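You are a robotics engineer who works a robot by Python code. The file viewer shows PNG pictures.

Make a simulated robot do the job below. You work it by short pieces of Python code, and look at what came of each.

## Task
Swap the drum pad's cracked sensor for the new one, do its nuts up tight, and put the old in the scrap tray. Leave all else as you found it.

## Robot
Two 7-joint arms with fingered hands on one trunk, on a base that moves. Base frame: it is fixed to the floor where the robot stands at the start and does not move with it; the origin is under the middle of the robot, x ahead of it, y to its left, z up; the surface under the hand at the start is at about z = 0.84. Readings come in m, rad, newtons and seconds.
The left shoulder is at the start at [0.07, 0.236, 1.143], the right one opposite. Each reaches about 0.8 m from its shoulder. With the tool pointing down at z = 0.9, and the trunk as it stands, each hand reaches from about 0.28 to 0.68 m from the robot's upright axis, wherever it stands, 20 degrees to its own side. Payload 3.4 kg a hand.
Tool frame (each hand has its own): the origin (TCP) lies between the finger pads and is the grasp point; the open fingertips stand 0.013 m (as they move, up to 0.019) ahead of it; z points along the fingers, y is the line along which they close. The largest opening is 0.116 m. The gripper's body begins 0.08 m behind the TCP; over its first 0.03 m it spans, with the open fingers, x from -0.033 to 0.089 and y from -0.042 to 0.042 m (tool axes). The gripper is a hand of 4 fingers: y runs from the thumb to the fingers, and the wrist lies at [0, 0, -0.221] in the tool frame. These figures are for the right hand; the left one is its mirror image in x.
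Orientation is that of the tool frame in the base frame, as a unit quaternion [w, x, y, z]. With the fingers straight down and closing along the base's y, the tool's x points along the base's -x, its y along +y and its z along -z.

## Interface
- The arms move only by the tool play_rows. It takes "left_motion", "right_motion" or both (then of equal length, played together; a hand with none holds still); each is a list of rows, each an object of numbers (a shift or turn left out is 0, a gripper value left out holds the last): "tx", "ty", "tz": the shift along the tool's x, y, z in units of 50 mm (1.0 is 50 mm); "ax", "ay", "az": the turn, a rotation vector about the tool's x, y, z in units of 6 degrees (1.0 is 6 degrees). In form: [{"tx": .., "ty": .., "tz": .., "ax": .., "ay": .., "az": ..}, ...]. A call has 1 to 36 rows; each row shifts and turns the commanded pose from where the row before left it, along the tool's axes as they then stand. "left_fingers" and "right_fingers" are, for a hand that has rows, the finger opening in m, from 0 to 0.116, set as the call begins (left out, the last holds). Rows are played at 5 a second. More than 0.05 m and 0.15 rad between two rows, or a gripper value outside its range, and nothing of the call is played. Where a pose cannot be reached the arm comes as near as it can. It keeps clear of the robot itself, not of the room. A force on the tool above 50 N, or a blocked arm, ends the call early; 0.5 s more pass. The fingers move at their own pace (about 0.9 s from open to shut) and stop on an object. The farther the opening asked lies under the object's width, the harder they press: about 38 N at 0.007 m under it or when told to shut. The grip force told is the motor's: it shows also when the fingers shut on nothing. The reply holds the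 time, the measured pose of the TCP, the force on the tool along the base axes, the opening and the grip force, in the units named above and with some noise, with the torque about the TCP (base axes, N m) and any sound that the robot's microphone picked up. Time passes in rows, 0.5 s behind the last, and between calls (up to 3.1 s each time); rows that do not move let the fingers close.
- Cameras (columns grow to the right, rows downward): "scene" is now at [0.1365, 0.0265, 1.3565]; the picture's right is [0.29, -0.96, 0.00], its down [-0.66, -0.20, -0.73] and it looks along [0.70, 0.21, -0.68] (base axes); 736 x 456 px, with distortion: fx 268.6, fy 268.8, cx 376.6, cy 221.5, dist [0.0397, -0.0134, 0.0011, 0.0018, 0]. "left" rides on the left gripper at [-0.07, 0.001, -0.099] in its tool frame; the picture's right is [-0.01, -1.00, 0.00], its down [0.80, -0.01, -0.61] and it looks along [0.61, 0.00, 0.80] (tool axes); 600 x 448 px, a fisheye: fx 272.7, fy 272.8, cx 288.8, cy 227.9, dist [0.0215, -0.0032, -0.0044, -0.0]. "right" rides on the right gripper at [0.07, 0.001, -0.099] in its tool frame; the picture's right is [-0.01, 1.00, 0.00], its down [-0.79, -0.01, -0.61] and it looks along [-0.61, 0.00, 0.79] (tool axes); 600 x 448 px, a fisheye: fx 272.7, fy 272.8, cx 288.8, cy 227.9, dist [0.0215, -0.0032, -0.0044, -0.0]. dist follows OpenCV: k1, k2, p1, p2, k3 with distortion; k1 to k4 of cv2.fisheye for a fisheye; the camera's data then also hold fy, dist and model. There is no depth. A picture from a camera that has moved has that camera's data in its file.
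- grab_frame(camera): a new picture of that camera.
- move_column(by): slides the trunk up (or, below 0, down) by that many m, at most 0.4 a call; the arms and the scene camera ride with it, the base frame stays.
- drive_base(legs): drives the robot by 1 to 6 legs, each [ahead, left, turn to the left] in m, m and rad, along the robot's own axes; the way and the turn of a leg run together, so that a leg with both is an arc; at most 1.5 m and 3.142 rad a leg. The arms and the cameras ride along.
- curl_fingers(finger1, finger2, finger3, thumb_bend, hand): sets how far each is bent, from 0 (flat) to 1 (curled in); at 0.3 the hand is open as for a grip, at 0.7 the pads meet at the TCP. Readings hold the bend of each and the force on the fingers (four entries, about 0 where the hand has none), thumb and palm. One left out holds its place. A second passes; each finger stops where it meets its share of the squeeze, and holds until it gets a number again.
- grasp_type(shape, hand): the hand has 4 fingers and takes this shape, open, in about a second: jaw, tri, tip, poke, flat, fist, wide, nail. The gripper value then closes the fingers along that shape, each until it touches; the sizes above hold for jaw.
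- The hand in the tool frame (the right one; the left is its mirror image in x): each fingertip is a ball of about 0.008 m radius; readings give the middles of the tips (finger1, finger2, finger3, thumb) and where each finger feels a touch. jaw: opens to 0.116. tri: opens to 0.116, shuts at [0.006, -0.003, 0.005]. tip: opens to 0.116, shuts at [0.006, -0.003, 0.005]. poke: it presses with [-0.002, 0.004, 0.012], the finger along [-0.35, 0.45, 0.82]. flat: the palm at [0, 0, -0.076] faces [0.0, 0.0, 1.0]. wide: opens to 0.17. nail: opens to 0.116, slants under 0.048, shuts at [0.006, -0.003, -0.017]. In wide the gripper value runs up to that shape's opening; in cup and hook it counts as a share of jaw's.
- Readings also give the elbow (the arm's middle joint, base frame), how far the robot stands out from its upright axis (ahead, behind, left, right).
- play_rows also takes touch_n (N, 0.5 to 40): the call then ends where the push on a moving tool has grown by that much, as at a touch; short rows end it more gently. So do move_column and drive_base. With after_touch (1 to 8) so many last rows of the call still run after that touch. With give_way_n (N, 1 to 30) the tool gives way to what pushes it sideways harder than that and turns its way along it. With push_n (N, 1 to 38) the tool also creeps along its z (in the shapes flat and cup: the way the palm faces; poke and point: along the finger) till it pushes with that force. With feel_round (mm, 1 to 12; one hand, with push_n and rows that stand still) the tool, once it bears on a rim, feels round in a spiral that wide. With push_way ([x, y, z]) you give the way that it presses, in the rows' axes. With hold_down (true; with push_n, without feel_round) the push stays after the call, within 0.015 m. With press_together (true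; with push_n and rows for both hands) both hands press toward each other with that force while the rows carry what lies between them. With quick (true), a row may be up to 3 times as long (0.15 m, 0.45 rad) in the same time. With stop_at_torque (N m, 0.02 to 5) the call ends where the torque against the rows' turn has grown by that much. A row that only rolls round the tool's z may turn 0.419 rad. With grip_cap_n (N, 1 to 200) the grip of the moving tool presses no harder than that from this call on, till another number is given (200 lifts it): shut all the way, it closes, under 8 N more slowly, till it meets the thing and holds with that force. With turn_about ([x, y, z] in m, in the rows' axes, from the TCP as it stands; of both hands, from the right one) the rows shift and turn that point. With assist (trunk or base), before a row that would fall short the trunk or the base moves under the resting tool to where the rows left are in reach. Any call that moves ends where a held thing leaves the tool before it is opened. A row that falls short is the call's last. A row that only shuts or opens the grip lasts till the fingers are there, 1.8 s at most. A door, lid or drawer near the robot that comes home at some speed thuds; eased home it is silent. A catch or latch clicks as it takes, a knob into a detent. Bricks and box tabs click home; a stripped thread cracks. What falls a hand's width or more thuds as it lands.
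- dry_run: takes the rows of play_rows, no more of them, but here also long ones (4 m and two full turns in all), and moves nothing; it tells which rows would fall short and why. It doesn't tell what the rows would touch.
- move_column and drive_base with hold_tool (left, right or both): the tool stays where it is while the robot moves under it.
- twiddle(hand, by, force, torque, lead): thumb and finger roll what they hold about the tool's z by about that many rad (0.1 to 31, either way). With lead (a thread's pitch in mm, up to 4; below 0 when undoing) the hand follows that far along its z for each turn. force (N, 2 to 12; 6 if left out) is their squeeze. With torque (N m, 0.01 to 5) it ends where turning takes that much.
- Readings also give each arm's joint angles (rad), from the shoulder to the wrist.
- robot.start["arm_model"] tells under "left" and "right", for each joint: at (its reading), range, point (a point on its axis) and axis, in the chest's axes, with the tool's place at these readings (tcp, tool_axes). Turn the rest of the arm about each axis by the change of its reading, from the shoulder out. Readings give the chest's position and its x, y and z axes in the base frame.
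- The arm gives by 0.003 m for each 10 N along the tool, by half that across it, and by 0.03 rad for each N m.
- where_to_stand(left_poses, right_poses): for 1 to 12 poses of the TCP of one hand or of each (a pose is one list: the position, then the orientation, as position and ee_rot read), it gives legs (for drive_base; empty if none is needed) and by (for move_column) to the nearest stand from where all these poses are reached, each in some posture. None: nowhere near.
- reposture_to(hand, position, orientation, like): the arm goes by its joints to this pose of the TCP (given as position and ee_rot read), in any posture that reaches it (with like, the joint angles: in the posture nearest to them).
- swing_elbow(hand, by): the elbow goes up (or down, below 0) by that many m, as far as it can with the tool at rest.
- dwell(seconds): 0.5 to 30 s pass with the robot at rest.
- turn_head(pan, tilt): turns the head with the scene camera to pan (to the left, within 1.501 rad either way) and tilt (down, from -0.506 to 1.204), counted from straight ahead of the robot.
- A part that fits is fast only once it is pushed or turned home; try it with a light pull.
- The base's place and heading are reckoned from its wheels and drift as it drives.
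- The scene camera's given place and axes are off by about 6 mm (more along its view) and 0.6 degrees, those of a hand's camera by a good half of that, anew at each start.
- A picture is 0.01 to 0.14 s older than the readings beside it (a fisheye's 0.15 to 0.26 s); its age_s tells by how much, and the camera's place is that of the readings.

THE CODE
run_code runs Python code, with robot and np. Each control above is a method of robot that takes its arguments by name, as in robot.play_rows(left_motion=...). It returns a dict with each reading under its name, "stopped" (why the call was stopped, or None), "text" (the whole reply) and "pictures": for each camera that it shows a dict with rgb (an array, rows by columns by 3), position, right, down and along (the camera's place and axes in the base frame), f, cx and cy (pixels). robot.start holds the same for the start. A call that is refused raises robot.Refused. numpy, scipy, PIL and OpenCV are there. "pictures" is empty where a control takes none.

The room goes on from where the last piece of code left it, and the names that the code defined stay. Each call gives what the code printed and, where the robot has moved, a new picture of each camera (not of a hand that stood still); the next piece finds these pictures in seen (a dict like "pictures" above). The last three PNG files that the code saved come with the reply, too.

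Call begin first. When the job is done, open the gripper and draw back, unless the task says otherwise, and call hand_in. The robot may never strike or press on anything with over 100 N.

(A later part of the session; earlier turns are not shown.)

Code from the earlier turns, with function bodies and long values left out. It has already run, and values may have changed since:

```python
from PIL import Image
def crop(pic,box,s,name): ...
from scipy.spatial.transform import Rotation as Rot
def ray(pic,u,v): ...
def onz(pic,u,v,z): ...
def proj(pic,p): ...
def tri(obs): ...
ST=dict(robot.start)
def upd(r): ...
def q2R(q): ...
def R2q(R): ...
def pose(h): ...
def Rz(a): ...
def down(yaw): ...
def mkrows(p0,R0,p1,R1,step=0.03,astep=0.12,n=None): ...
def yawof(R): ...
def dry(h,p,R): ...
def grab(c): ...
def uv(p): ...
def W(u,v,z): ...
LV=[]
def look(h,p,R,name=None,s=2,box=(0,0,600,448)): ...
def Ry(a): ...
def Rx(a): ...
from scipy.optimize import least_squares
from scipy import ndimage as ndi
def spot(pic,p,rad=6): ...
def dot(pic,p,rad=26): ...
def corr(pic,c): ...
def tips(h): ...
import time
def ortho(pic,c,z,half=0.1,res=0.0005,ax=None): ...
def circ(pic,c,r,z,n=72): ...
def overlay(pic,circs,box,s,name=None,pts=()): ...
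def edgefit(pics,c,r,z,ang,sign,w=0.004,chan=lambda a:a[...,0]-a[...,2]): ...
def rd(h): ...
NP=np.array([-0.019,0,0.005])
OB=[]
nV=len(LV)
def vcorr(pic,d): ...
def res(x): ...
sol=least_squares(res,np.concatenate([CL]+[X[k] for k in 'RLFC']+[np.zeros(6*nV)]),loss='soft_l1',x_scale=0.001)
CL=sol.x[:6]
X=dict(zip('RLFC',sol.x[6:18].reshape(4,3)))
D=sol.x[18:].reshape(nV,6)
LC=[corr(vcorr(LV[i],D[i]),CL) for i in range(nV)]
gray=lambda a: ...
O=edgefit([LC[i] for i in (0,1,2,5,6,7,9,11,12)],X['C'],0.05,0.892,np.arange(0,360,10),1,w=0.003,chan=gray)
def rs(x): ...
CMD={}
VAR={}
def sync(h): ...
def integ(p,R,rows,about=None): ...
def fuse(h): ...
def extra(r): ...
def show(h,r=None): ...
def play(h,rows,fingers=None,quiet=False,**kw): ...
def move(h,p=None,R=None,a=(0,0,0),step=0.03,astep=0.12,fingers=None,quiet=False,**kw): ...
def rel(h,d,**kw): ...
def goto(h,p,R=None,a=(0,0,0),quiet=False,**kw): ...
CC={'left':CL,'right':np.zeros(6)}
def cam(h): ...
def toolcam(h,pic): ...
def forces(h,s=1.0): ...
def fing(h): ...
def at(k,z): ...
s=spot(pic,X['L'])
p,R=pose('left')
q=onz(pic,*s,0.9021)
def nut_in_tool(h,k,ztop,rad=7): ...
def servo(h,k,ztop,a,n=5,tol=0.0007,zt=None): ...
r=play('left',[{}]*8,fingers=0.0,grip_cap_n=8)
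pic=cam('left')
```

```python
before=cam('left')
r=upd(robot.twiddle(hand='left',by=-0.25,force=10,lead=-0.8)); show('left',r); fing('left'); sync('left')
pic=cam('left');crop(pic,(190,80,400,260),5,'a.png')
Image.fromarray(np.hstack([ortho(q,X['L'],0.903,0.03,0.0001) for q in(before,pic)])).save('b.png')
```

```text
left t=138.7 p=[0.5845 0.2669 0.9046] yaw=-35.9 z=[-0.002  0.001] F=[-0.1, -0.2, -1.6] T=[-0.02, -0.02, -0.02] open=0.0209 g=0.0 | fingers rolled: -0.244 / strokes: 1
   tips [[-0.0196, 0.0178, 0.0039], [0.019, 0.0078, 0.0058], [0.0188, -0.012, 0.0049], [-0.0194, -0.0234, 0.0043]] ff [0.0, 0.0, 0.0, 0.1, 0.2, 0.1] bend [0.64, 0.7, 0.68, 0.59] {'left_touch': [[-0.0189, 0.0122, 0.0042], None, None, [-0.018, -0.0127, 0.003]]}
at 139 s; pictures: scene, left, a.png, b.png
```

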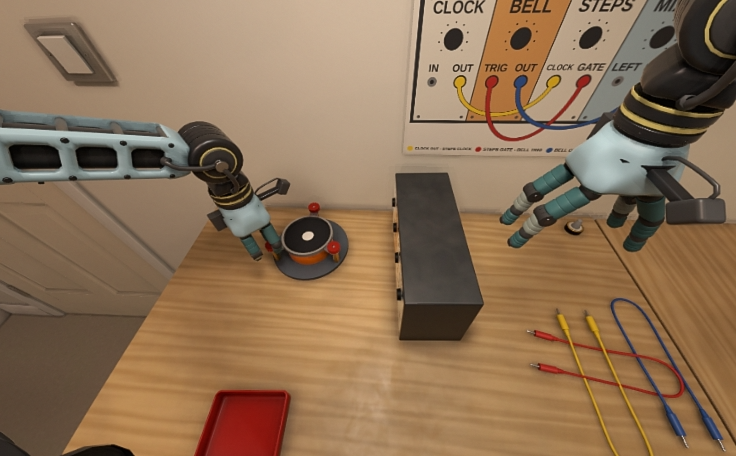

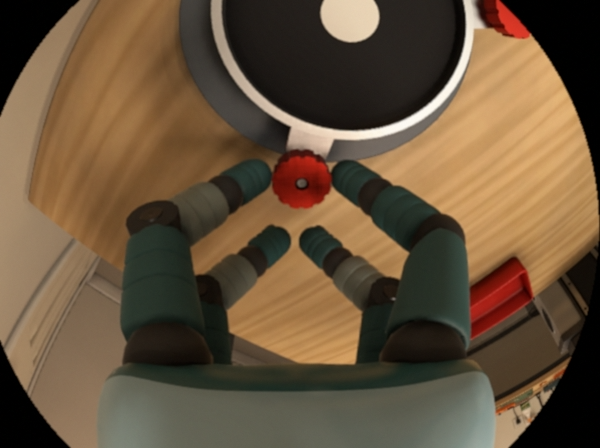

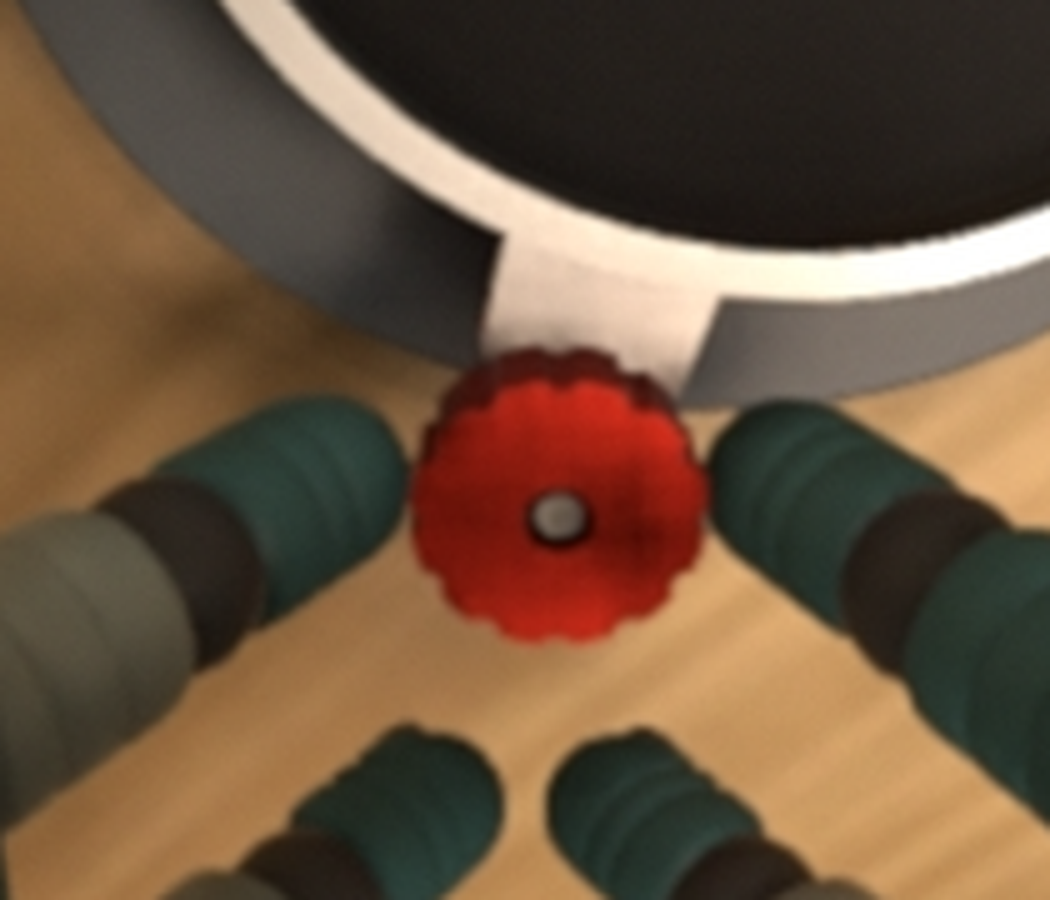

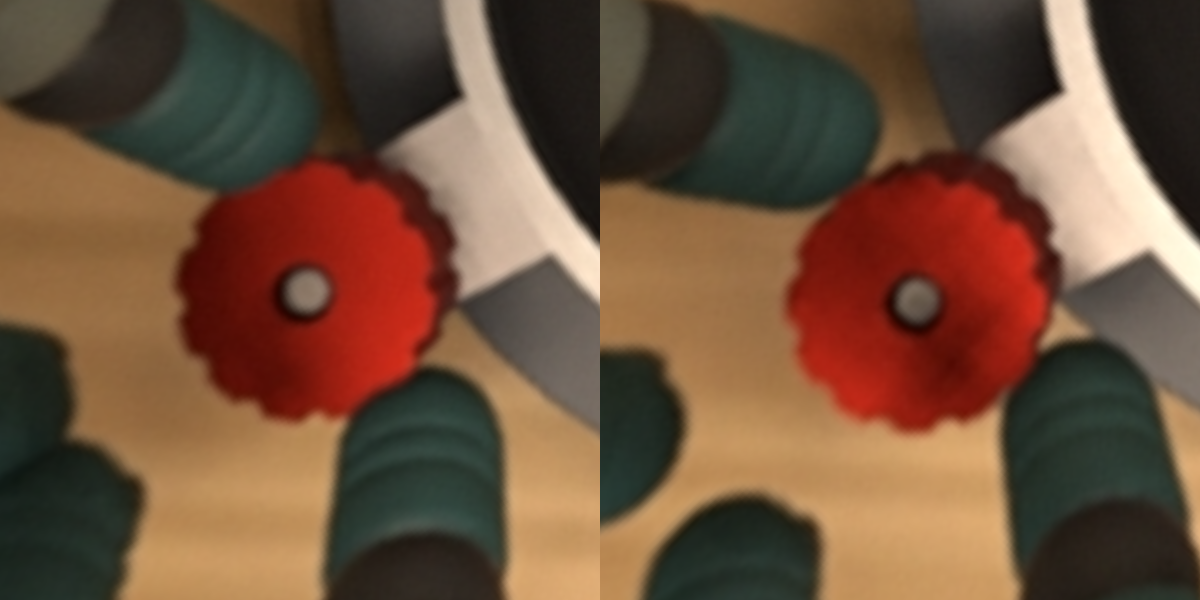

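```python
def wrench(h,a,n=4):
    F=[];T=[]
    for i in range(n):
        r=rd(h);F.append(r[h+'_mean force']);T.append(r[h+'_torque'])
    F=np.mean(F,0);T=np.mean(T,0); return F,T-np.cross(pose(h)[1]@np.array(a),F)
def knurl(pic,c,z,lob=12):
    t=np.radians(np.arange(0,360,2)); out=[]
    f=pic['rgb'].astype(np.float32); f=f[...,0]-1.6*f[...,1]
    for r in (0.0118,0.0123):
        m=proj(pic,np.stack([c[0]+r*np.cos(t),c[1]+r*np.sin(t),z+0*t],1)); out.append(ndi.map_coordinates(f,[m[:,1],m[:,0]],order=1))
    v=np.mean(out,0); v=v-ndi.uniform_filter1d(v,15,mode='wrap'); Fq=np.fft.rfft(v)
    return np.degrees(-np.angle(Fq[lob]))/lob,np.abs(Fq[8:18]).round()
def nutstate(h,k,z):
    pic=cam(h); s=spot(pic,at(k,z),8); q=onz(pic,*s,z); return q,knurl(pic,q,z+0.0008),pic
for q in (before,pic):
    c=onz(q,*spot(q,X['L'],8),0.9021); print(c.round(4),knurl(q,c,0.903))
play('left',[{}]*4,fingers=0.036,quiet=True)
goto('left',at('L',0.899),down(-78),a=NP)
servo('left','L',0.9021,NP,n=2,tol=0.0012)
play('left',[{}]*7,fingers=0.0,grip_cap_n=20); fing('left')
print(wrench('left',NP),nutstate('left','L',0.9021)[:2])
for i in range(6):
    play('left',[dict(az=-0.5)]*2 if i<3 else [dict(az=-1.0)]*2,turn_about=NP.tolist(),quiet=True)
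    F,T=wrench('left',NP); q,kn,pic=nutstate('left','L',0.9021); print(round(yawof(pose('left')[1]),1),F.round(1),T.round(3),q.round(4),round(kn[0],1),ST['left_finger forces'])
crop(pic,(190,80,400,260),5,'a.png')
```

```text
[0.5957 0.2542 0.9021] (np.float32(-0.12647939), array([ 281.,  337.,  242.,  526., 1090.,  241.,  294.,   77.,  140.,
         68.], dtype=float32))
[0.5953 0.254  0.9021] (np.float32(10.966152), array([ 93., 143., 243., 692., 999., 522., 141.,  74.,  47., 102.],
      dtype=float32))
at [0.5952 0.2552 0.8982] err [ 0.4  0.3 -0.8] left t=143.4 p=[0.5912 0.2738 0.9033] yaw=-77.8 z=[-0.     0.003] F=[0.1, 0.0, -0.7] T=[-0.01, 0.0, -0.01] open=0.0361 g=0.1
  nut in tool [-0.021  -0.0006  0.0011] e [-0.2 -2.1  0. ]
  nut in tool [-0.0177  0.0004  0.0015] e [0.2 1.4 0. ]
left t=147.9 p=[0.5892 0.2723 0.904 ] yaw=-77.8 z=[-0.002  0.001] F=[-1.3, -0.6, -0.2] T=[0.0, 0.0, -0.02] open=0.0139 g=20.0 | left_touch: [[-0.018, 0.0134, 0.0036], -, -, [-0.0196, -0.0119, 0.0039]]
   tips [[-0.0191, 0.0174, 0.0041], [0.0191, 0.004, 0.0038], [0.0186, -0.005, 0.0045], [-0.0193, -0.0165, 0.0043]] ff [17.6, 0.1, 0.0, 0.0, 18.7, 0.0] bend [0.63, 0.72, 0.71, 0.63] {'left_touch': [[-0.018, 0.0134, 0.0036], None, None, [-0.0196, -0.0119, 0.0039]]}
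(array([-1.6375, -0.4425, -0.05  ]), array([ 0.02379728, -0.01593594, -0.0053278 ])) (array([0.59424019, 0.25423368, 0.9021    ]), (np.float32(10.5567045), array([ 568.,  238.,  145.,  384., 1384.,  341.,  303.,  237.,  308.,
         23.], dtype=float32)))
-72.0 [-2.6 -0.9 -0.1] [ 0.052 -0.016 -0.012] [0.5951 0.2529 0.9021] -13.6 [17.1, 0.0, 0.0, 0.0, 19.9, 0.0]
-66.2 [-1.6 -0.6  0. ] [ 0.049  0.01  -0.02 ] [0.5957 0.254  0.9021] -7.6 [17.6, 0.1, 0.1, 0.1, 19.5, 0.1]
-60.2 [-1.7 -0.3  0.1] [ 0.04   0.019 -0.033] [0.5935 0.2533 0.9021] -1.8 [17.6, 0.1, 0.1, 0.0, 19.3, 0.0]
-48.1 [-1.  -1.1  0.5] [-0.005 -0.019 -0.033] [0.5937 0.254  0.9021] 10.1 [18.5, 0.0, 0.1, 0.0, 19.8, 0.0]
-36.1 [ 1.3 -0.4  1.2] [ 0.01  -0.008 -0.025] [0.5959 0.2546 0.9021] -8.8 [19.3, 0.0, 0.0, 0.1, 18.5, 0.0]
-24.1 [-0.9 -2.3 -0.2] [ 0.02   0.033 -0.015] [0.5947 0.2527 0.9021] 2.6 [17.3, 0.0, 0.0, 0.0, 20.0, 0.0]
at 168 s; pictures: scene, left, a.png
```

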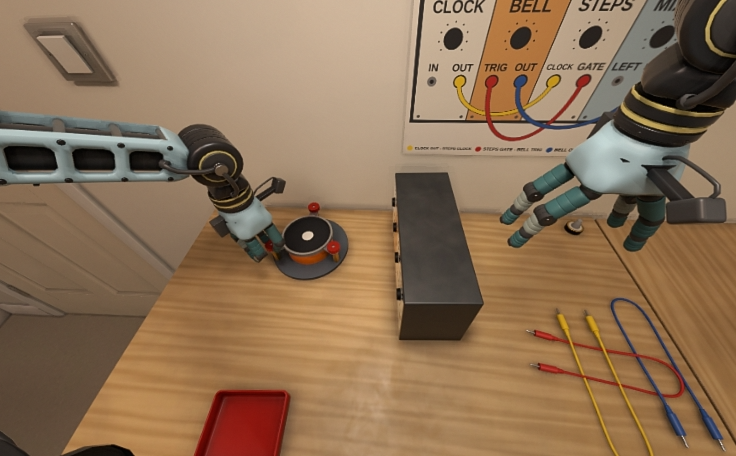

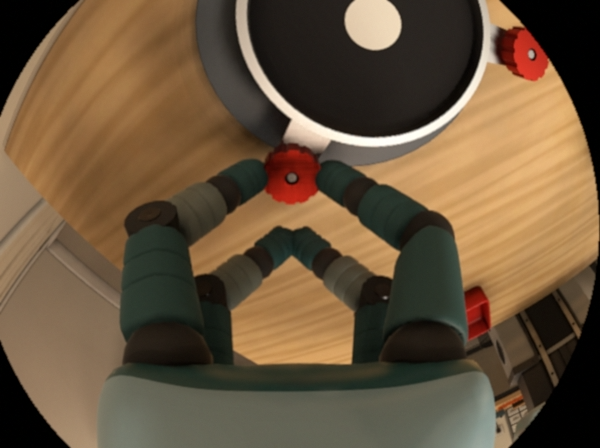

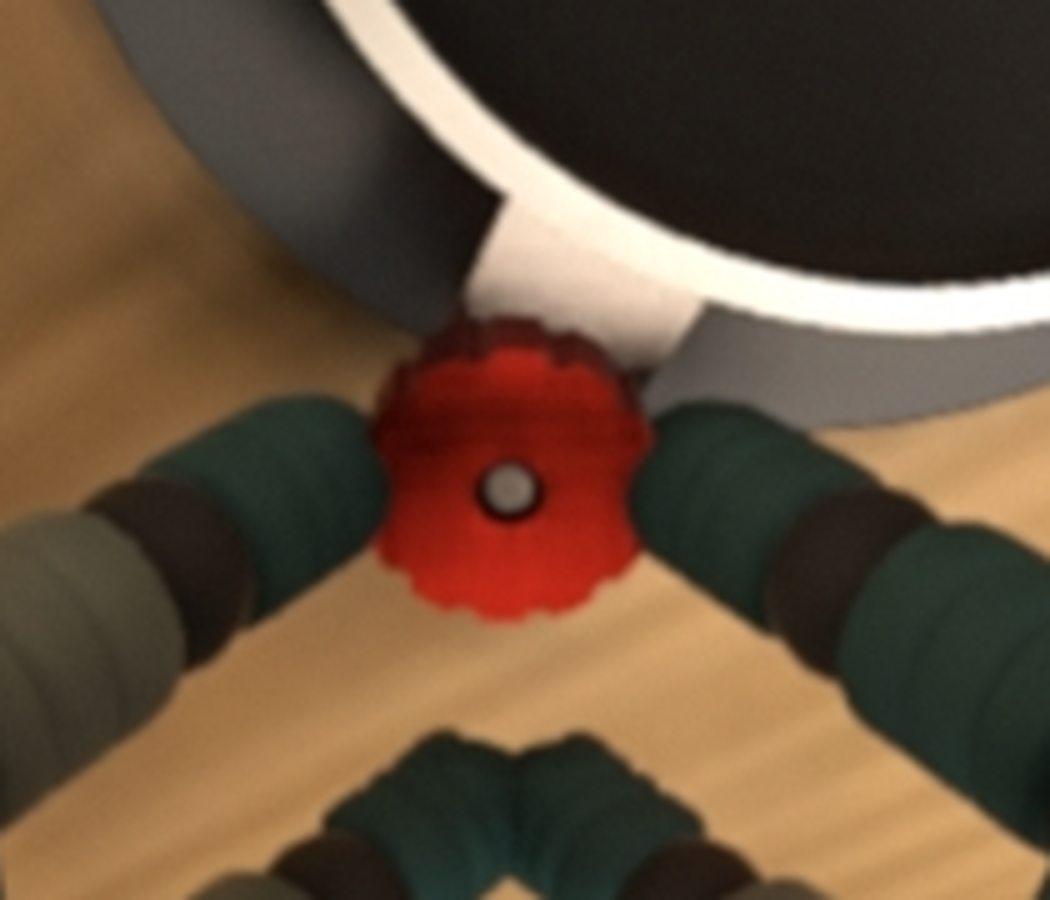

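```python
RAD={k:float(np.degrees(np.arctan2(*(X[k]-X['C'])[[1,0]]))) for k in 'RLF'}; print(RAD)
ZH=0.8938
def hoopoff(pic,k,c=None):
    c=X['C'] if c is None else c
    ang=RAD[k]+np.arange(-100,101,8)
    ang=[t for t in ang if 8<proj(pic,[c[0]+0.05*np.cos(np.radians(t)),c[1]+0.05*np.sin(np.radians(t)),ZH])[0][1]<330]
    O=edgefit([pic],c,0.0498,ZH,ang,1,w=0.006,chan=gray)
    Q=np.array([onz(p,m[0],m[1],ZH)[:2] for p,m,g in O])
    s=least_squares(lambda x:np.linalg.norm(Q-x,axis=1)-0.0498,c[:2],loss='soft_l1',f_scale=0.0002,x_scale=0.001)
    return s.x-X['C'][:2]
def nutz(pic,k,z0,d):
    # fit outer arc of nut top
    c=X[k][:2]+d; cp=np.array(pic['position']); t0=np.degrees(np.arctan2(*(c-cp[:2])[[1,0]]))
    O=edgefit([pic],c,0.0127,z0,t0+np.arange(-55,56,5),-1,w=0.004,chan=lambda a:(a[...,0]-a[...,1])/(a[...,0]+10)*100)
    if len(O)<8: return np.nan
    s=least_squares(lambda x:[np.linalg.norm(onz(p,m[0],m[1],x[0])[:2]-c)-0.0127 for p,m,g in O],[z0],loss='soft_l1',f_scale=0.0003,x_scale=0.001)
    return s.x[0]
def stroke(h,k,y0,y1,z,dz=0.0,a=NP,cap=15,opn=0.036,release=True,xy=None,**kw):
    p=at(k,z) if xy is None else np.array([xy[0],xy[1],z])
    r=move(h,p,down(y0),a=a,quiet=True,astep=0.14,step=0.004)
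    if r.get('stopped'): raise RuntimeError('stopped')
    r=play(h,[{}]*2,quiet=True); F0=np.array(r[h+'_mean force']); fuse(h)
    r=play(h,[{}]*5,fingers=0.0,grip_cap_n=cap,quiet=True); ff=r[h+'_finger forces']; tc=r.get(h+'_touch')
    r=move(h,p+[0,0,dz],down(y1),a=a,quiet=True,astep=0.12,**kw); st=r.get('stopped')
    F,T=wrench(h,a,2); pic=cam(h); d=hoopoff(pic,k)
    print(f"{k} yaw {yawof(pose(h)[1]):.0f} F0={F0.round(1)} F={F.round(1)} Tz={T[2]:.3f} ff={ff[0]},{ff[1]},{ff[2]},{ff[4]} pad={(d*1000).round(1)} nutz={nutz(pic,k,z+0.004,d):.4f} zp={(pose(h)[0]+pose(h)[1]@a)[2]:.4f}",extra(r) if st else '')
    if release: play(h,[{}]*3,fingers=opn,quiet=True)
    return pic,F,T,st
d=hoopoff(before,'L'); print(d,nutz(before,'L',0.903,d))
play('left',[{}]*3,fingers=0.036,quiet=True)
turn={'L':65.,'R':0.,'F':0.}
for i in range(6):
    pic,F,T,st=stroke('left','L',-80,-20,0.899); turn['L']+=60
crop(pic,(190,80,400,260),5,'a.png')
```

```text
{'R': -110.13567849748492, 'L': 129.83999345788203, 'F': 9.915916696252301}
[ 6.34359791e-04 -5.13071135e-05] 0.9021351786216824
L yaw -20 F0=[0.1 0.4 0.4] F=[ 2.7 -0.3  0.2] Tz=-0.032 ff=0.4,0.0,0.0,0.4 pad=[ 0.2 -0.8] nutz=0.9032 zp=0.8996 
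L yaw -20 F0=[-0.2  0.3 -0.4] F=[-0.2 -0.6  0.2] Tz=-0.024 ff=13.9,0.0,0.1,13.2 pad=[-0.5 -0.1] nutz=0.9030 zp=0.8987 
L yaw -20 F0=[ 0.  -0.2 -0.2] F=[-2.6  1.4 -0.1] Tz=-0.009 ff=13.2,0.0,0.1,12.9 pad=[-0.1 -0.2] nutz=0.9031 zp=0.8986 
L yaw -20 F0=[-0.  -0.1  0.2] F=[-1.3 -3.6 -0.2] Tz=-0.001 ff=12.8,0.1,0.0,15.4 pad=[-0.  -0.1] nutz=0.9033 zp=0.8996 
L yaw -20 F0=[0.2 0.1 0.3] F=[0.6 0.2 0.1] Tz=-0.032 ff=14.5,0.0,0.0,14.1 pad=[-1.2  0.7] nutz=0.9038 zp=0.8993 
L yaw -20 F0=[ 0.   0.1 -0.2] F=[1.2 1.6 0. ] Tz=-0.046 ff=13.9,0.0,0.0,13.5 pad=[-1.  -0.2] nutz=0.9037 zp=0.9003
at 229 s; pictures: scene, left, a.png
```

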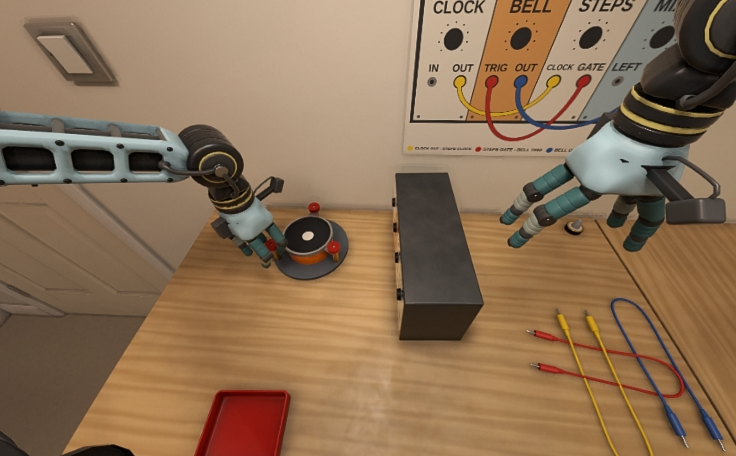

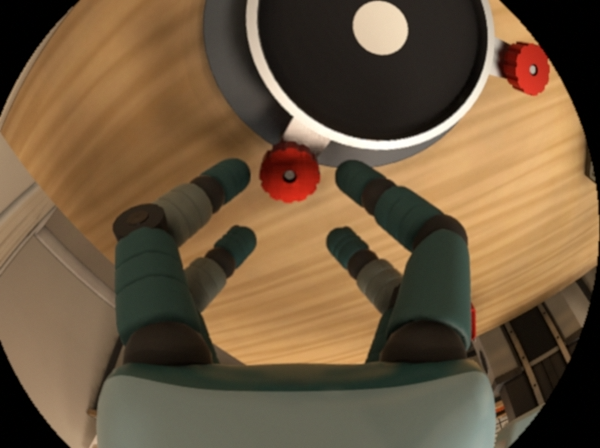

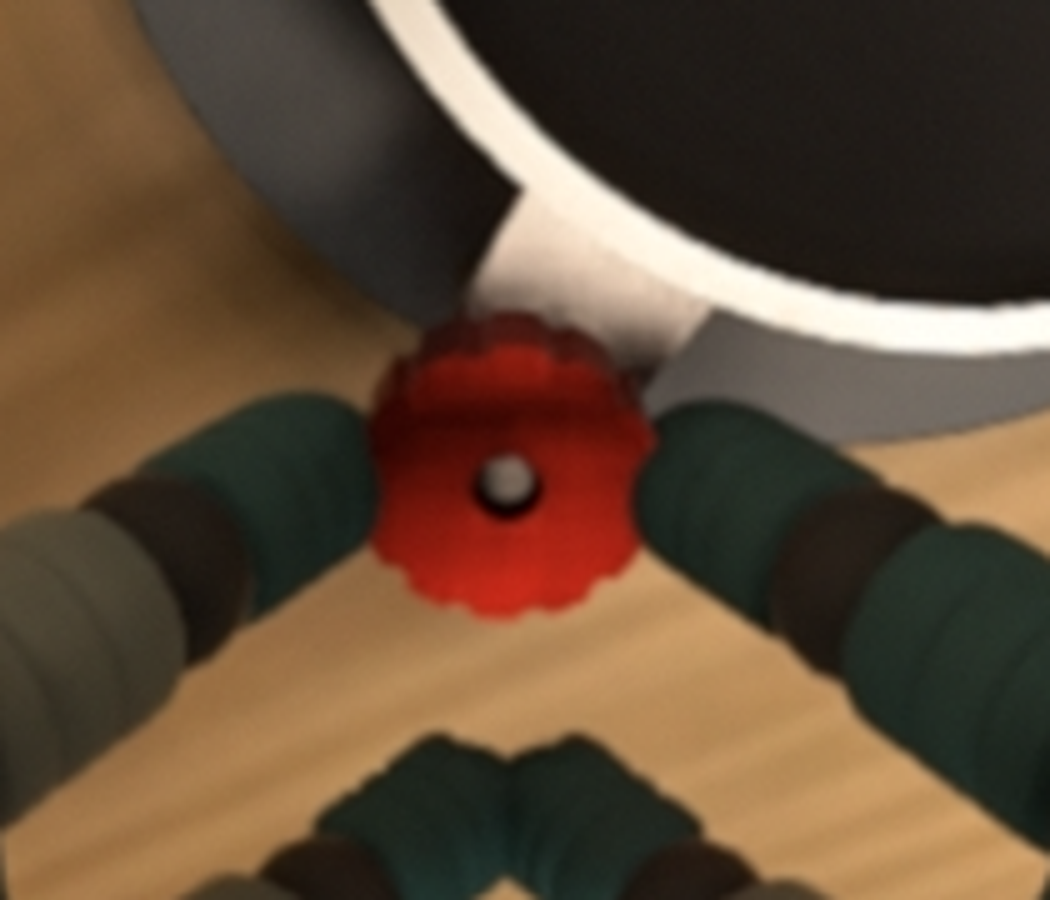

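```python
def pulltest(h,k,a,zt,up=0.003):
    r=rel(h,[0,0,up],step=0.001,quiet=True); r=play(h,[{}]*3,quiet=True); F=np.array(r[h+'_mean force'])
    pic=cam(h); d=hoopoff(pic,k); z=nutz(pic,k,zt,d)
    return F,z,pic
t0=time.time()
zn=0.9037
for i in range(6):
    pic,F,T,st=stroke('left','L',-80,-20,zn-0.0042,dz=0.0002,release=False); turn['L']+=60
    F,z,pic=pulltest('left','L',NP,zn); print('   pull',F.round(1),round(z,4),ST['left_finger forces'])
    if F[2]>-1.0: print('maybe free'); break
    rel('left',[0,0,-0.003],step=0.0015,quiet=True); play('left',[{}]*3,fingers=0.036,quiet=True); zn+=0.00016
crop(pic,(190,80,400,260),5,'a.png'); print(time.time()-t0)
```

```text
L yaw -20 F0=[ 0.1 -0.3 -0.2] F=[ 0.7 -0.9  0.1] Tz=-0.019 ff=13.6,0.0,0.0,12.7 pad=[-1.  -0.6] nutz=0.9041 zp=0.8995 
   pull [ 2.7  0.2 -4.5] 0.9041 [14.4, 0.1, 0.0, 0.1, 13.2, 0.0]
L yaw -20 F0=[-0.2 -0.3 -0.2] F=[ 3.1 -0.4  0.8] Tz=0.016 ff=0.2,0.1,0.0,0.0 pad=[-0.1 -1.1] nutz=0.9044 zp=0.8999 
   pull [ 2.6 -0.2 -5.3] 0.9043 [13.6, 0.1, 0.0, 0.0, 12.6, 0.1]
L yaw -20 F0=[-0.  -0.   0.4] F=[1.3 0.8 0.1] Tz=-0.048 ff=12.3,0.0,0.0,11.8 pad=[-0.4 -0.6] nutz=0.9040 zp=0.8994 
   pull [ 1.9 -0.1 -4.1] 0.9042 [12.6, 0.0, 0.0, 0.1, 11.7, 0.0]
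L yaw -20 F0=[ 0.   0.1 -0.1] F=[ 2.2  0.8 -0.3] Tz=-0.063 ff=13.6,0.1,0.0,14.0 pad=[ 0.  -0.7] nutz=0.9045 zp=0.8990 
   pull [ 3.4  0.3 -3. ] 0.9045 [14.5, 0.1, 0.1, 0.0, 12.7, 0.0]
L yaw -20 F0=[ 0.3 -0.2 -0. ] F=[-1.1 -0.3 -0.3] Tz=-0.017 ff=11.8,0.1,0.0,14.2 pad=[-0.8 -0.2] nutz=0.9047 zp=0.8986 
   pull [ 1.3 -0.4 -6. ] 0.9047 [13.3, 0.0, 0.0, 0.0, 13.2, 0.0]
L yaw -20 F0=[ 0.2 -0.1  0.2] F=[-1.3 -0.8 -0.2] Tz=-0.047 ff=13.3,0.0,0.0,14.8 pad=[-1.  -0.4] nutz=0.9049 zp=0.8996 
   pull [ 1.3  0.4 -2.2] 0.9043 [14.7, 0.0, 0.0, 0.1, 13.5, 0.1]
80.1247820854187
at 304 s; pictures: scene, a.png
```

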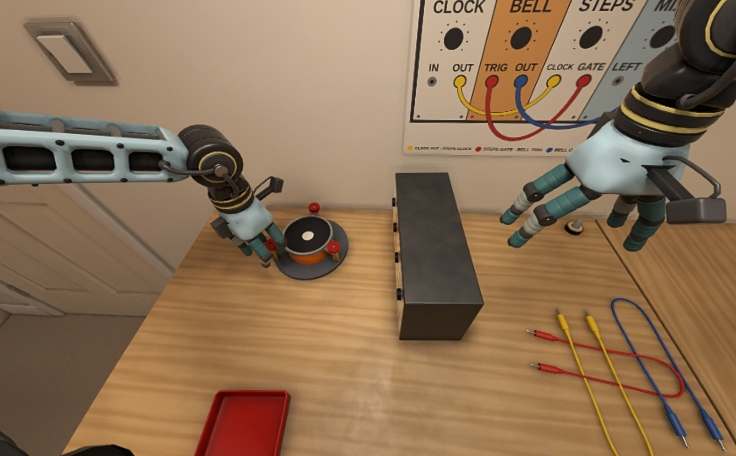

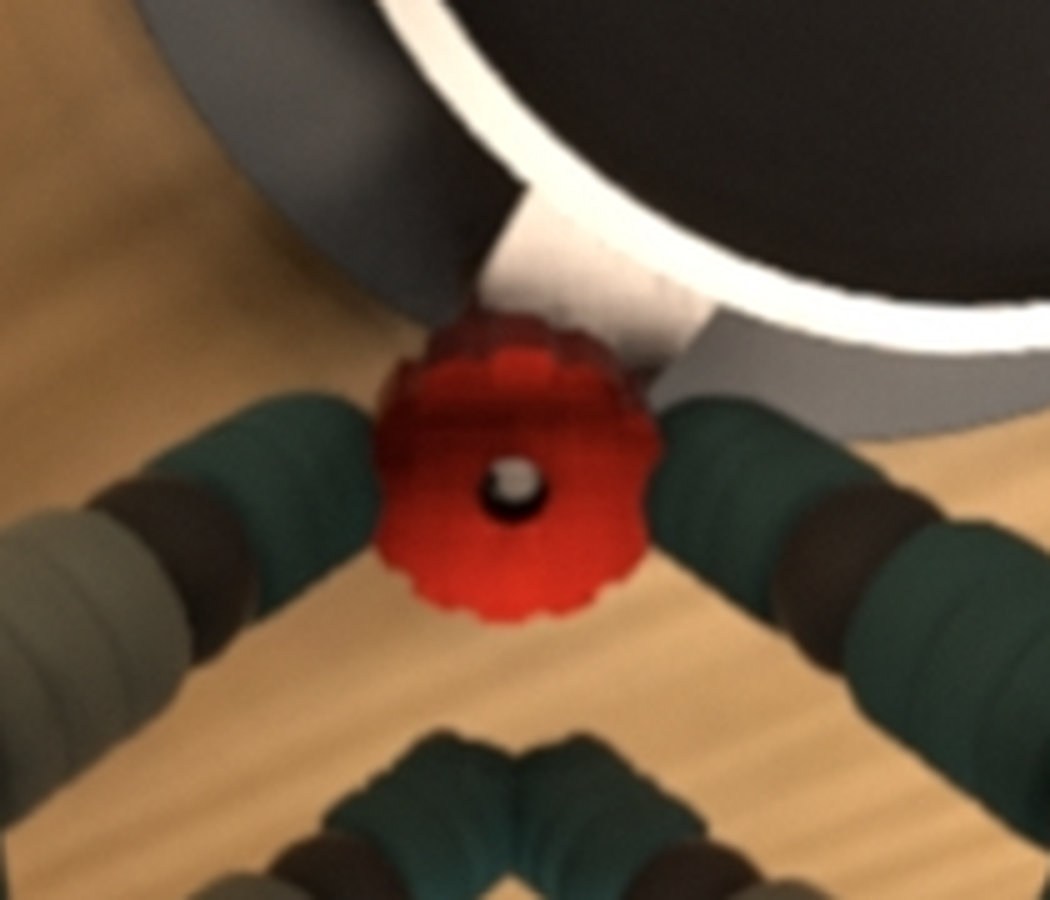

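```python
def pinch(h,cap=15,idx=(0,4)):
    r=play(h,[{}]*5,fingers=0.0,grip_cap_n=cap,quiet=True)
    for i in range(4):
        ff=r[h+'_finger forces']
        if min(ff[idx[0]],ff[idx[1]])>0.55*cap: return r
        r=play(h,[{}]*2,quiet=True)
    raise RuntimeError('no pinch '+str(ff))
def undo(h,k,zn,y0,y1,n,a=NP,pitch=0.001,tmax=280):
    t0=time.time()
    for i in range(n):
        z=zn-0.0042; dz=pitch*(y1-y0)/360
        r=move(h,at(k,z),down(y0),a=a,quiet=True,astep=0.14,step=0.004)
        if r.get('stopped') or 'short' in r['text']: raise RuntimeError('stopped')
        r=play(h,[{}]*2,quiet=True); F0=np.array(r[h+'_mean force']); fuse(h)
        if np.linalg.norm(F0)>2.5: raise RuntimeError('touching '+str(F0))
        pinch(h)
        r=move(h,at(k,z+dz),down(y1),a=a,quiet=True,astep=0.12); turn[k]+=y1-y0; zn+=dz
        if r.get('stopped') or 'short' in r['text']: raise RuntimeError('stopped')
        F,zz,pic=pulltest(h,k,a,zn); up=0.003
        if F[2]>-1.5:
            F,zz,pic=pulltest(h,k,a,zn+0.002,0.002); up+=0.002
        print(f"{k} turn {turn[k]:.0f} F0={F0.round(1)} pull={F.round(1)} up={up} zn={zn:.4f} seen={zz:.4f} pad={(hoopoff(pic,k)*1000).round(1)}",extra(r)[:0])
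        if F[2]>-1.5: print('FREE?'); return zn,True,pic
        if np.isfinite(zz) and abs(zz-zn)<0.002: zn+=0.3*(zz-zn)
        rel(h,[0,0,-up],step=0.003,quiet=True); play(h,[{}]*3,fingers=0.036,quiet=True)
        if time.time()-t0>tmax: break
    return zn,False,pic
zn,free,pic=undo('left','L',0.9048,-83,-17,12)
crop(pic,(190,80,400,260),5,'a.png')
```

```text
resync [-0.0002 -0.0009 -0.004 ] [-0.004 -0.002  0.001]
L turn 851 F0=[-0.1 -0.3  0.1] pull=[ 3.   0.8 -2.9] up=0.005 zn=0.9050 seen=0.9040 pad=[0.5 0.1] 
resync [0.0003 0.0014 0.0039] [ 0.003 -0.005 -0.002]
L turn 917 F0=[0.1 0.3 0. ] pull=[1.  1.3 6.8] up=0.005 zn=0.9049 seen=0.9036 pad=[0.7 0.9] 
FREE?
at 330 s; pictures: scene, left, a.png
```

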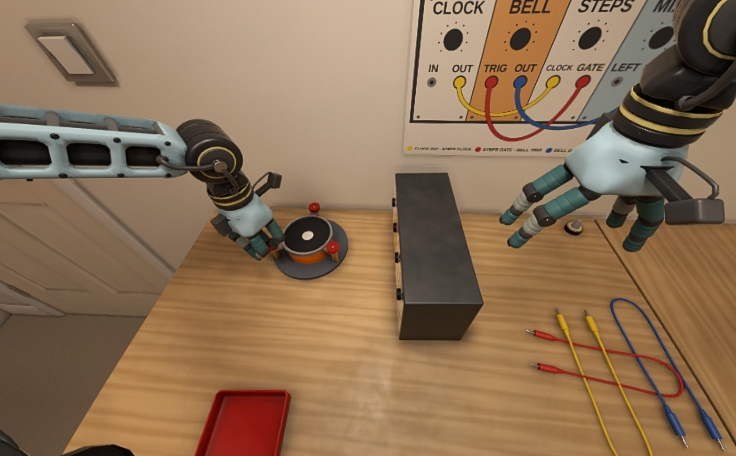

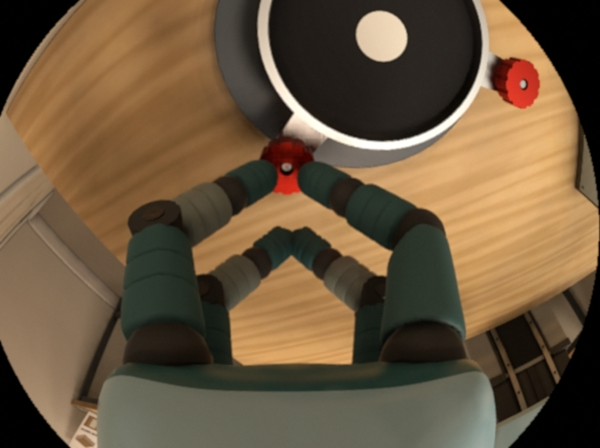

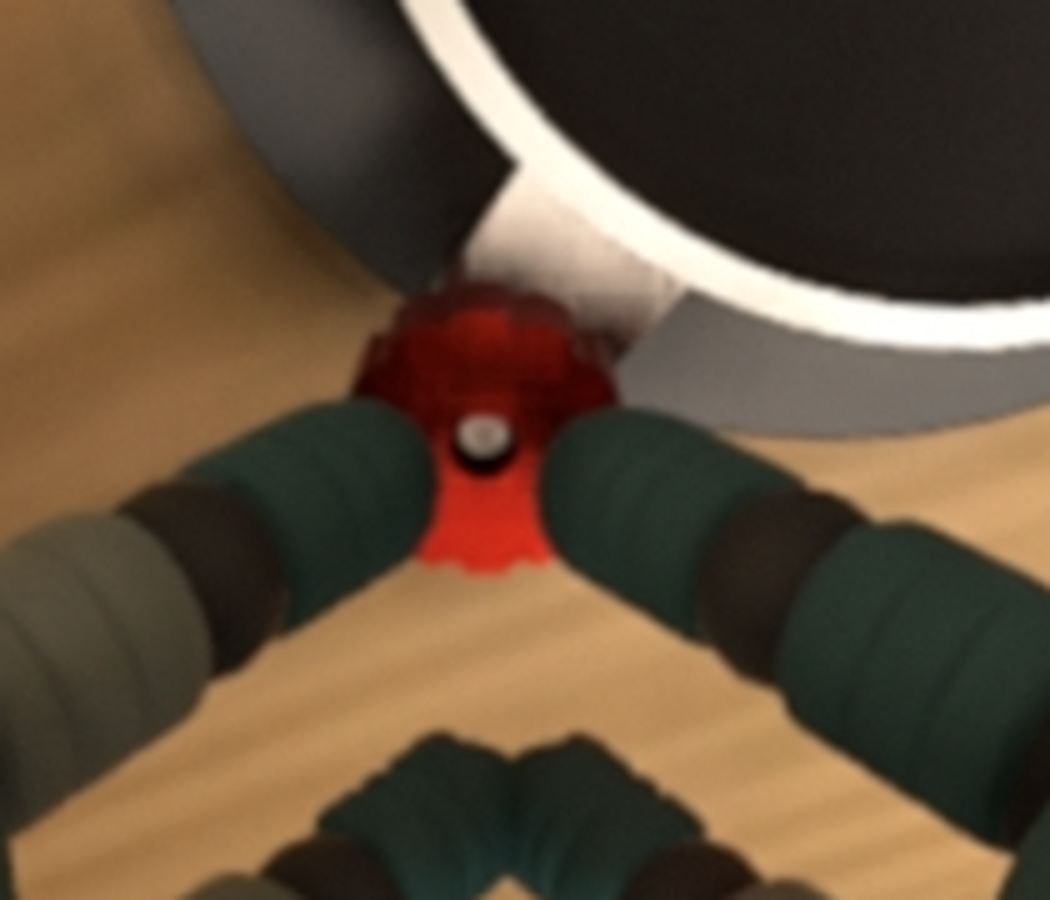

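```python
play('left',[{}]*4,fingers=0.036)
def fuse(h):
    p,R=CMD[h]; pm,Rm=pose(h); rv=Rot.from_matrix(R.T@Rm).as_rotvec()
    if np.linalg.norm(pm-p)>0.008 or np.linalg.norm(rv)>0.035:
        print('resync',(pm-p).round(4),rv.round(3)); sync(h); return
    k=VAR[h]/(VAR[h]+1); VAR[h]=max(VAR[h]*(1-k),0.2)
    CMD[h]=(p+k*(pm-p),R@Rot.from_rotvec(k*rv).as_matrix())
for i in range(4):
  for y in(-83,-17):
    r=move('left',at('L',0.903),down(y),a=NP,quiet=True,astep=0.14,step=0.004); s=''
    for j in range(3):
        s+=str(((pose('left')[0]-CMD['left'][0])*1000).round(1))+' '; rd('left')
    print(y,s,ST['chest position'],ST['left_elbow'],ST['left_mean force'])
```

```text
left t=332.8 p=[0.5767 0.2599 0.9146] yaw=-16.6 z=[0.007 0.007] F=[0.2, -0.7, 0.5] T=[0.01, -0.02, 0.01] open=0.0361 g=0.1
-83 [-0.1  0.2 -0.1] [-0.   0.2 -0.1] [-0.1  0.2 -0. ]  [0.1981, -0.0629, 1.144] [0.3424, 0.4051, 1.2471] [-0.44, -0.49, 0.01]
-17 [-0.1  0.8 -1.4] [ 0.   0.7 -1.8] [ 0.   0.7 -1.9]  [0.1967, -0.0627, 1.1437] [0.3369, 0.3986, 1.2646] [0.21, 0.08, 0.28]
-83 [-0.1  0.3 -0. ] [-0.   0.4 -0.1] [-0.   0.4 -0. ]  [0.1967, -0.0627, 1.1437] [0.3429, 0.4043, 1.2477] [-0.05, -0.04, -0.09]
-17 [-1.7  0.1 -0.8] [-1.6  0.1 -0.8] [-1.6  0.1 -0.8]  [0.1967, -0.0627, 1.1435] [0.3405, 0.398, 1.2635] [-0.29, 0.04, -0.27]
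-83 [-1.3  0.8 -0.3] [-1.5  0.8 -0. ] [-1.5  0.8 -0. ]  [0.1967, -0.0626, 1.1435] [0.3403, 0.4072, 1.2506] [0.14, 0.06, -0.23]
-17 [-0.9 -0.6 -1. ] [-0.5 -0.5 -0.6] [-0.5 -0.5 -0.6]  [0.1966, -0.0629, 1.1433] [0.3381, 0.3992, 1.2625] [0.03, -0.09, -0.13]
-83 [ 0.5  0.6 -1.7] [ 0.5  0.7 -1.7] [ 0.5  0.7 -1.7]  [0.1966, -0.0629, 1.1433] [0.3435, 0.403, 1.2452] [-0.46, -0.5, 0.51]
-17 [ 0.2 -0.3 -1. ] [ 0.2 -0.2 -0.9] [ 0.2 -0.2 -0.9]  [0.1966, -0.0629, 1.1435] [0.3419, 0.3956, 1.2676] [0.1, -0.04, 0.09]
at 364 s; pictures: scene, left
```

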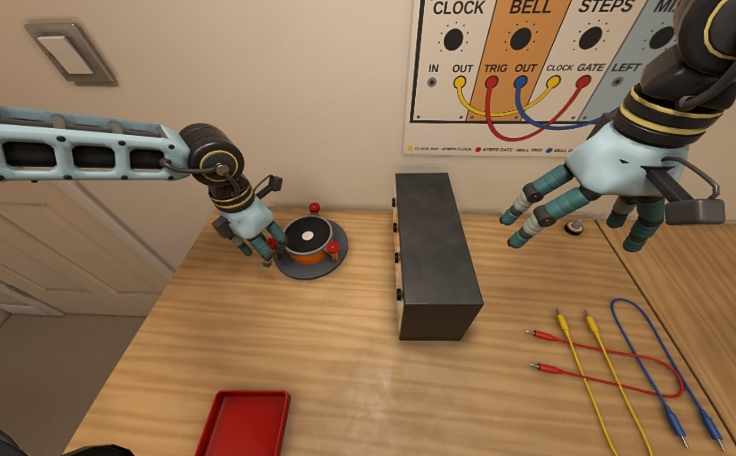

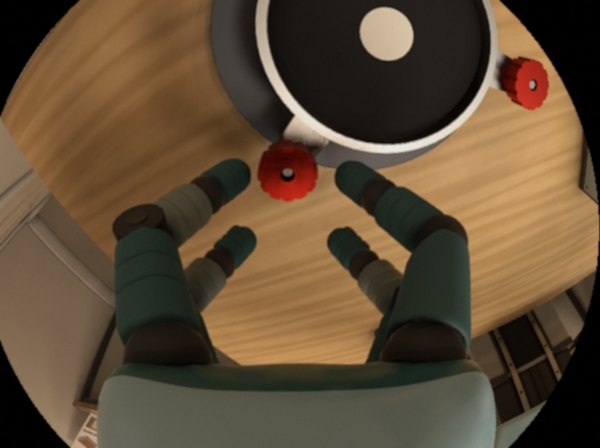

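```python
def place(h,p,R,a,tol=0.002,**kw):
    for j in range(3):
        r=move(h,p,R,a=a,quiet=True,astep=0.14,step=0.004,**kw)
        if r.get('stopped') or 'short' in r['text']: raise RuntimeError('stopped')
        r=play(h,[{}]*2,quiet=True); F0=np.array(r[h+'_mean force'])
        if np.linalg.norm(F0)>2.5: raise RuntimeError('touching '+str(F0))
        pm,Rm=pose(h); e=pm+Rm@a-p; fuse(h)
        if np.abs(e).max()<tol: break
    return e,F0
def undo(h,k,zn,y0,y1,n,a=NP,pitch=0.001,tmax=280):
    t0=time.time()
    for i in range(n):
        z=zn-0.0045; dz=pitch*(y1-y0)/360
        e,F0=place(h,at(k,z),down(y0),a)
        pinch(h)
        r=move(h,at(k,z+dz),down(y1),a=a,quiet=True,astep=0.12); turn[k]+=y1-y0; zn+=dz
        if r.get('stopped') or 'short' in r['text']: raise RuntimeError('stopped')
        F,zz,pic=pulltest(h,k,a,zn); up=0.003
        if F[2]>-1.5:
            F,zz,pic=pulltest(h,k,a,zn+0.002,0.002); up+=0.002
        print(f"{k} turn {turn[k]:.0f} e={(e*1000).round(1)} pull={F.round(1)} up={up} zn={zn:.4f} seen={zz:.4f} pad={(hoopoff(pic,k)*1000).round(1)} op={ST[h+'_opening']}")
        if F[2]>-1.5: print('FREE?'); return zn,True,pic
        if np.isfinite(zz) and abs(zz-zn)<0.002: zn+=0.3*(zz-zn)
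        rel(h,[0,0,-up],step=0.003,quiet=True); play(h,[{}]*3,fingers=0.036,quiet=True)
        if time.time()-t0>tmax: break
    return zn,False,pic
zn,free,pic=undo('left','L',0.9049,-83,-17,12)
crop(pic,(190,80,400,260),5,'a.png')
```

```text
L turn 983 e=[-0.1  0.5 -1.6] pull=[ 3.2 -0.6 -4.8] up=0.003 zn=0.9051 seen=0.9046 pad=[0.3 0.1] op=0.0117
L turn 1049 e=[ 0.2  0.7 -0.8] pull=[ 4.2 -0.7 -4. ] up=0.003 zn=0.9051 seen=0.9043 pad=[0.  0.8] op=0.0146
L turn 1115 e=[-0.8 -0.2  0.1] pull=[ 0.8 -0.  -0.5] up=0.005 zn=0.9051 seen=0.9481 pad=[0.7 0.8] op=0.0131
FREE?
at 399 s; pictures: scene, left, a.png
```

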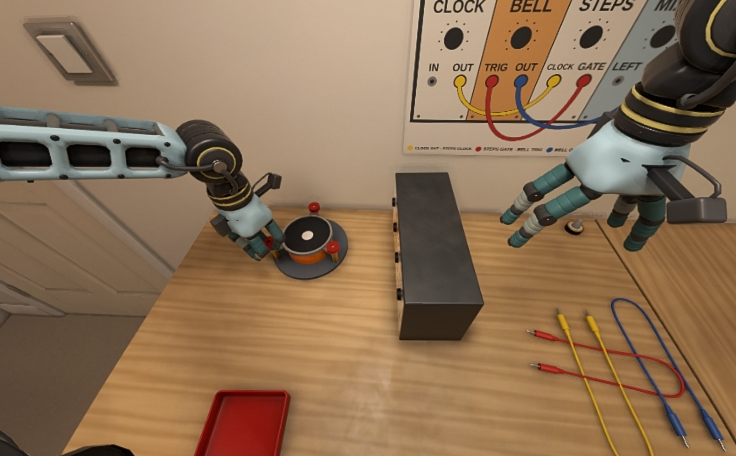

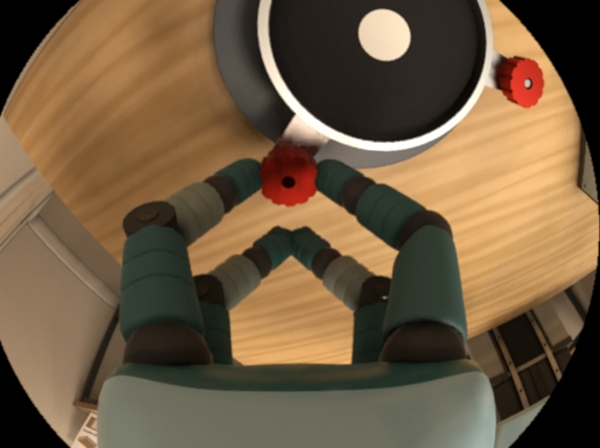

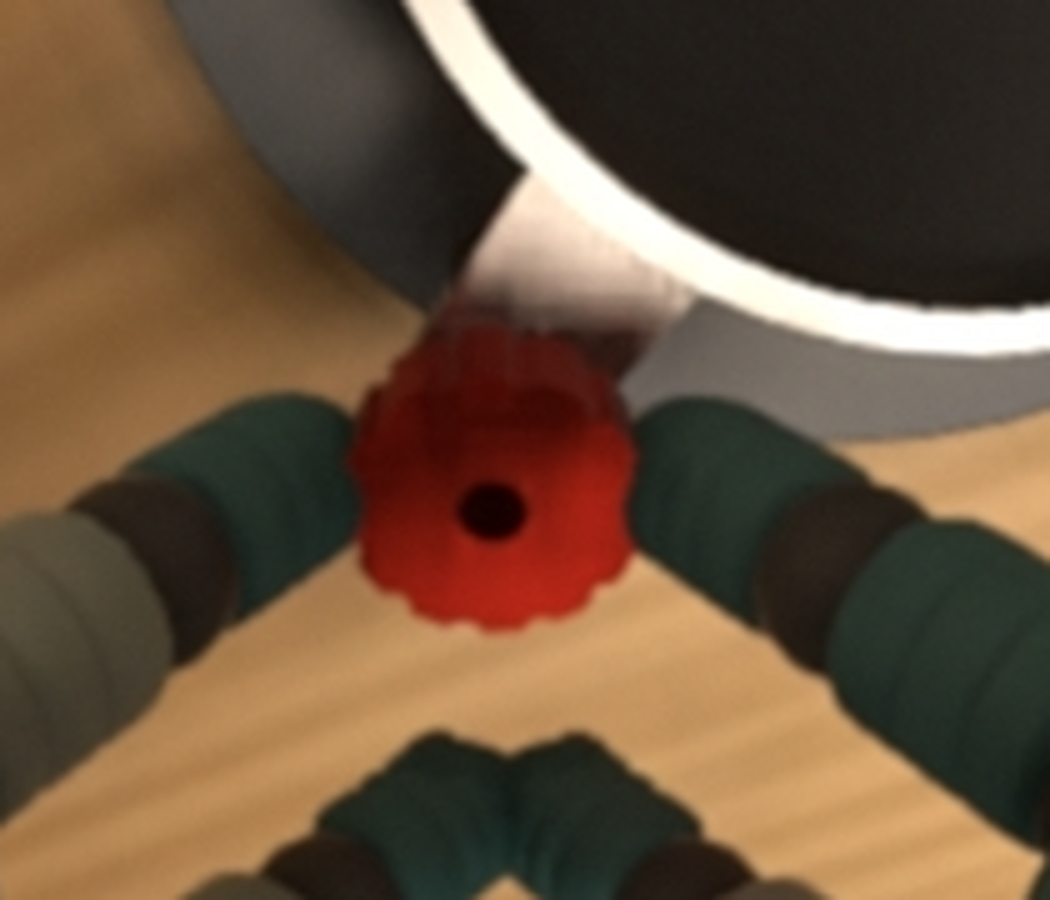

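```python
r=rel('left',[0,0,0.012],step=0.002); 
r=rel('left',[0,0,0.02],step=0.005); rd('left'); fing('left')
pic=cam('left'); crop(pic,(190,60,400,240),5,'a.png')
sc=grab('scene'); crop(sc,(220,190,360,290),7,'b.png')
```

```text
left t=400.9 p=[0.5766 0.2606 0.9235] yaw=-17.1 z=[0.    0.002] F=[0.7, 0.1, -0.7] T=[-0.01, 0.03, 0.01] open=0.0131 g=15.0 | left_touch: [[-0.0188, 0.0156, 0.004], -, -, [-0.0179, -0.0108, 0.004]]
left t=402.6 p=[0.5768 0.26   0.9425] yaw=-17.1 z=[0.    0.002] F=[0.0, 0.1, 0.5] T=[0.02, -0.01, 0.0] open=0.0125 g=15.6 | left_touch: [[-0.0197, 0.014, 0.0038], -, -, [-0.017, -0.0109, 0.0038]]
   tips [[-0.019, 0.0185, 0.0038], [0.0184, 0.0052, 0.004], [0.0196, -0.0054, 0.0035], [-0.0189, -0.0158, 0.0049]] ff [14.0, 0.0, 0.1, 0.0, 13.9, 0.0] bend [0.63, 0.71, 0.72, 0.64] {'left_touch': [[-0.0184, 0.0138, 0.0041], None, None, [-0.0186, -0.0115, 0.0039]]}
at 403 s; pictures: scene, left, a.png, b.png
```

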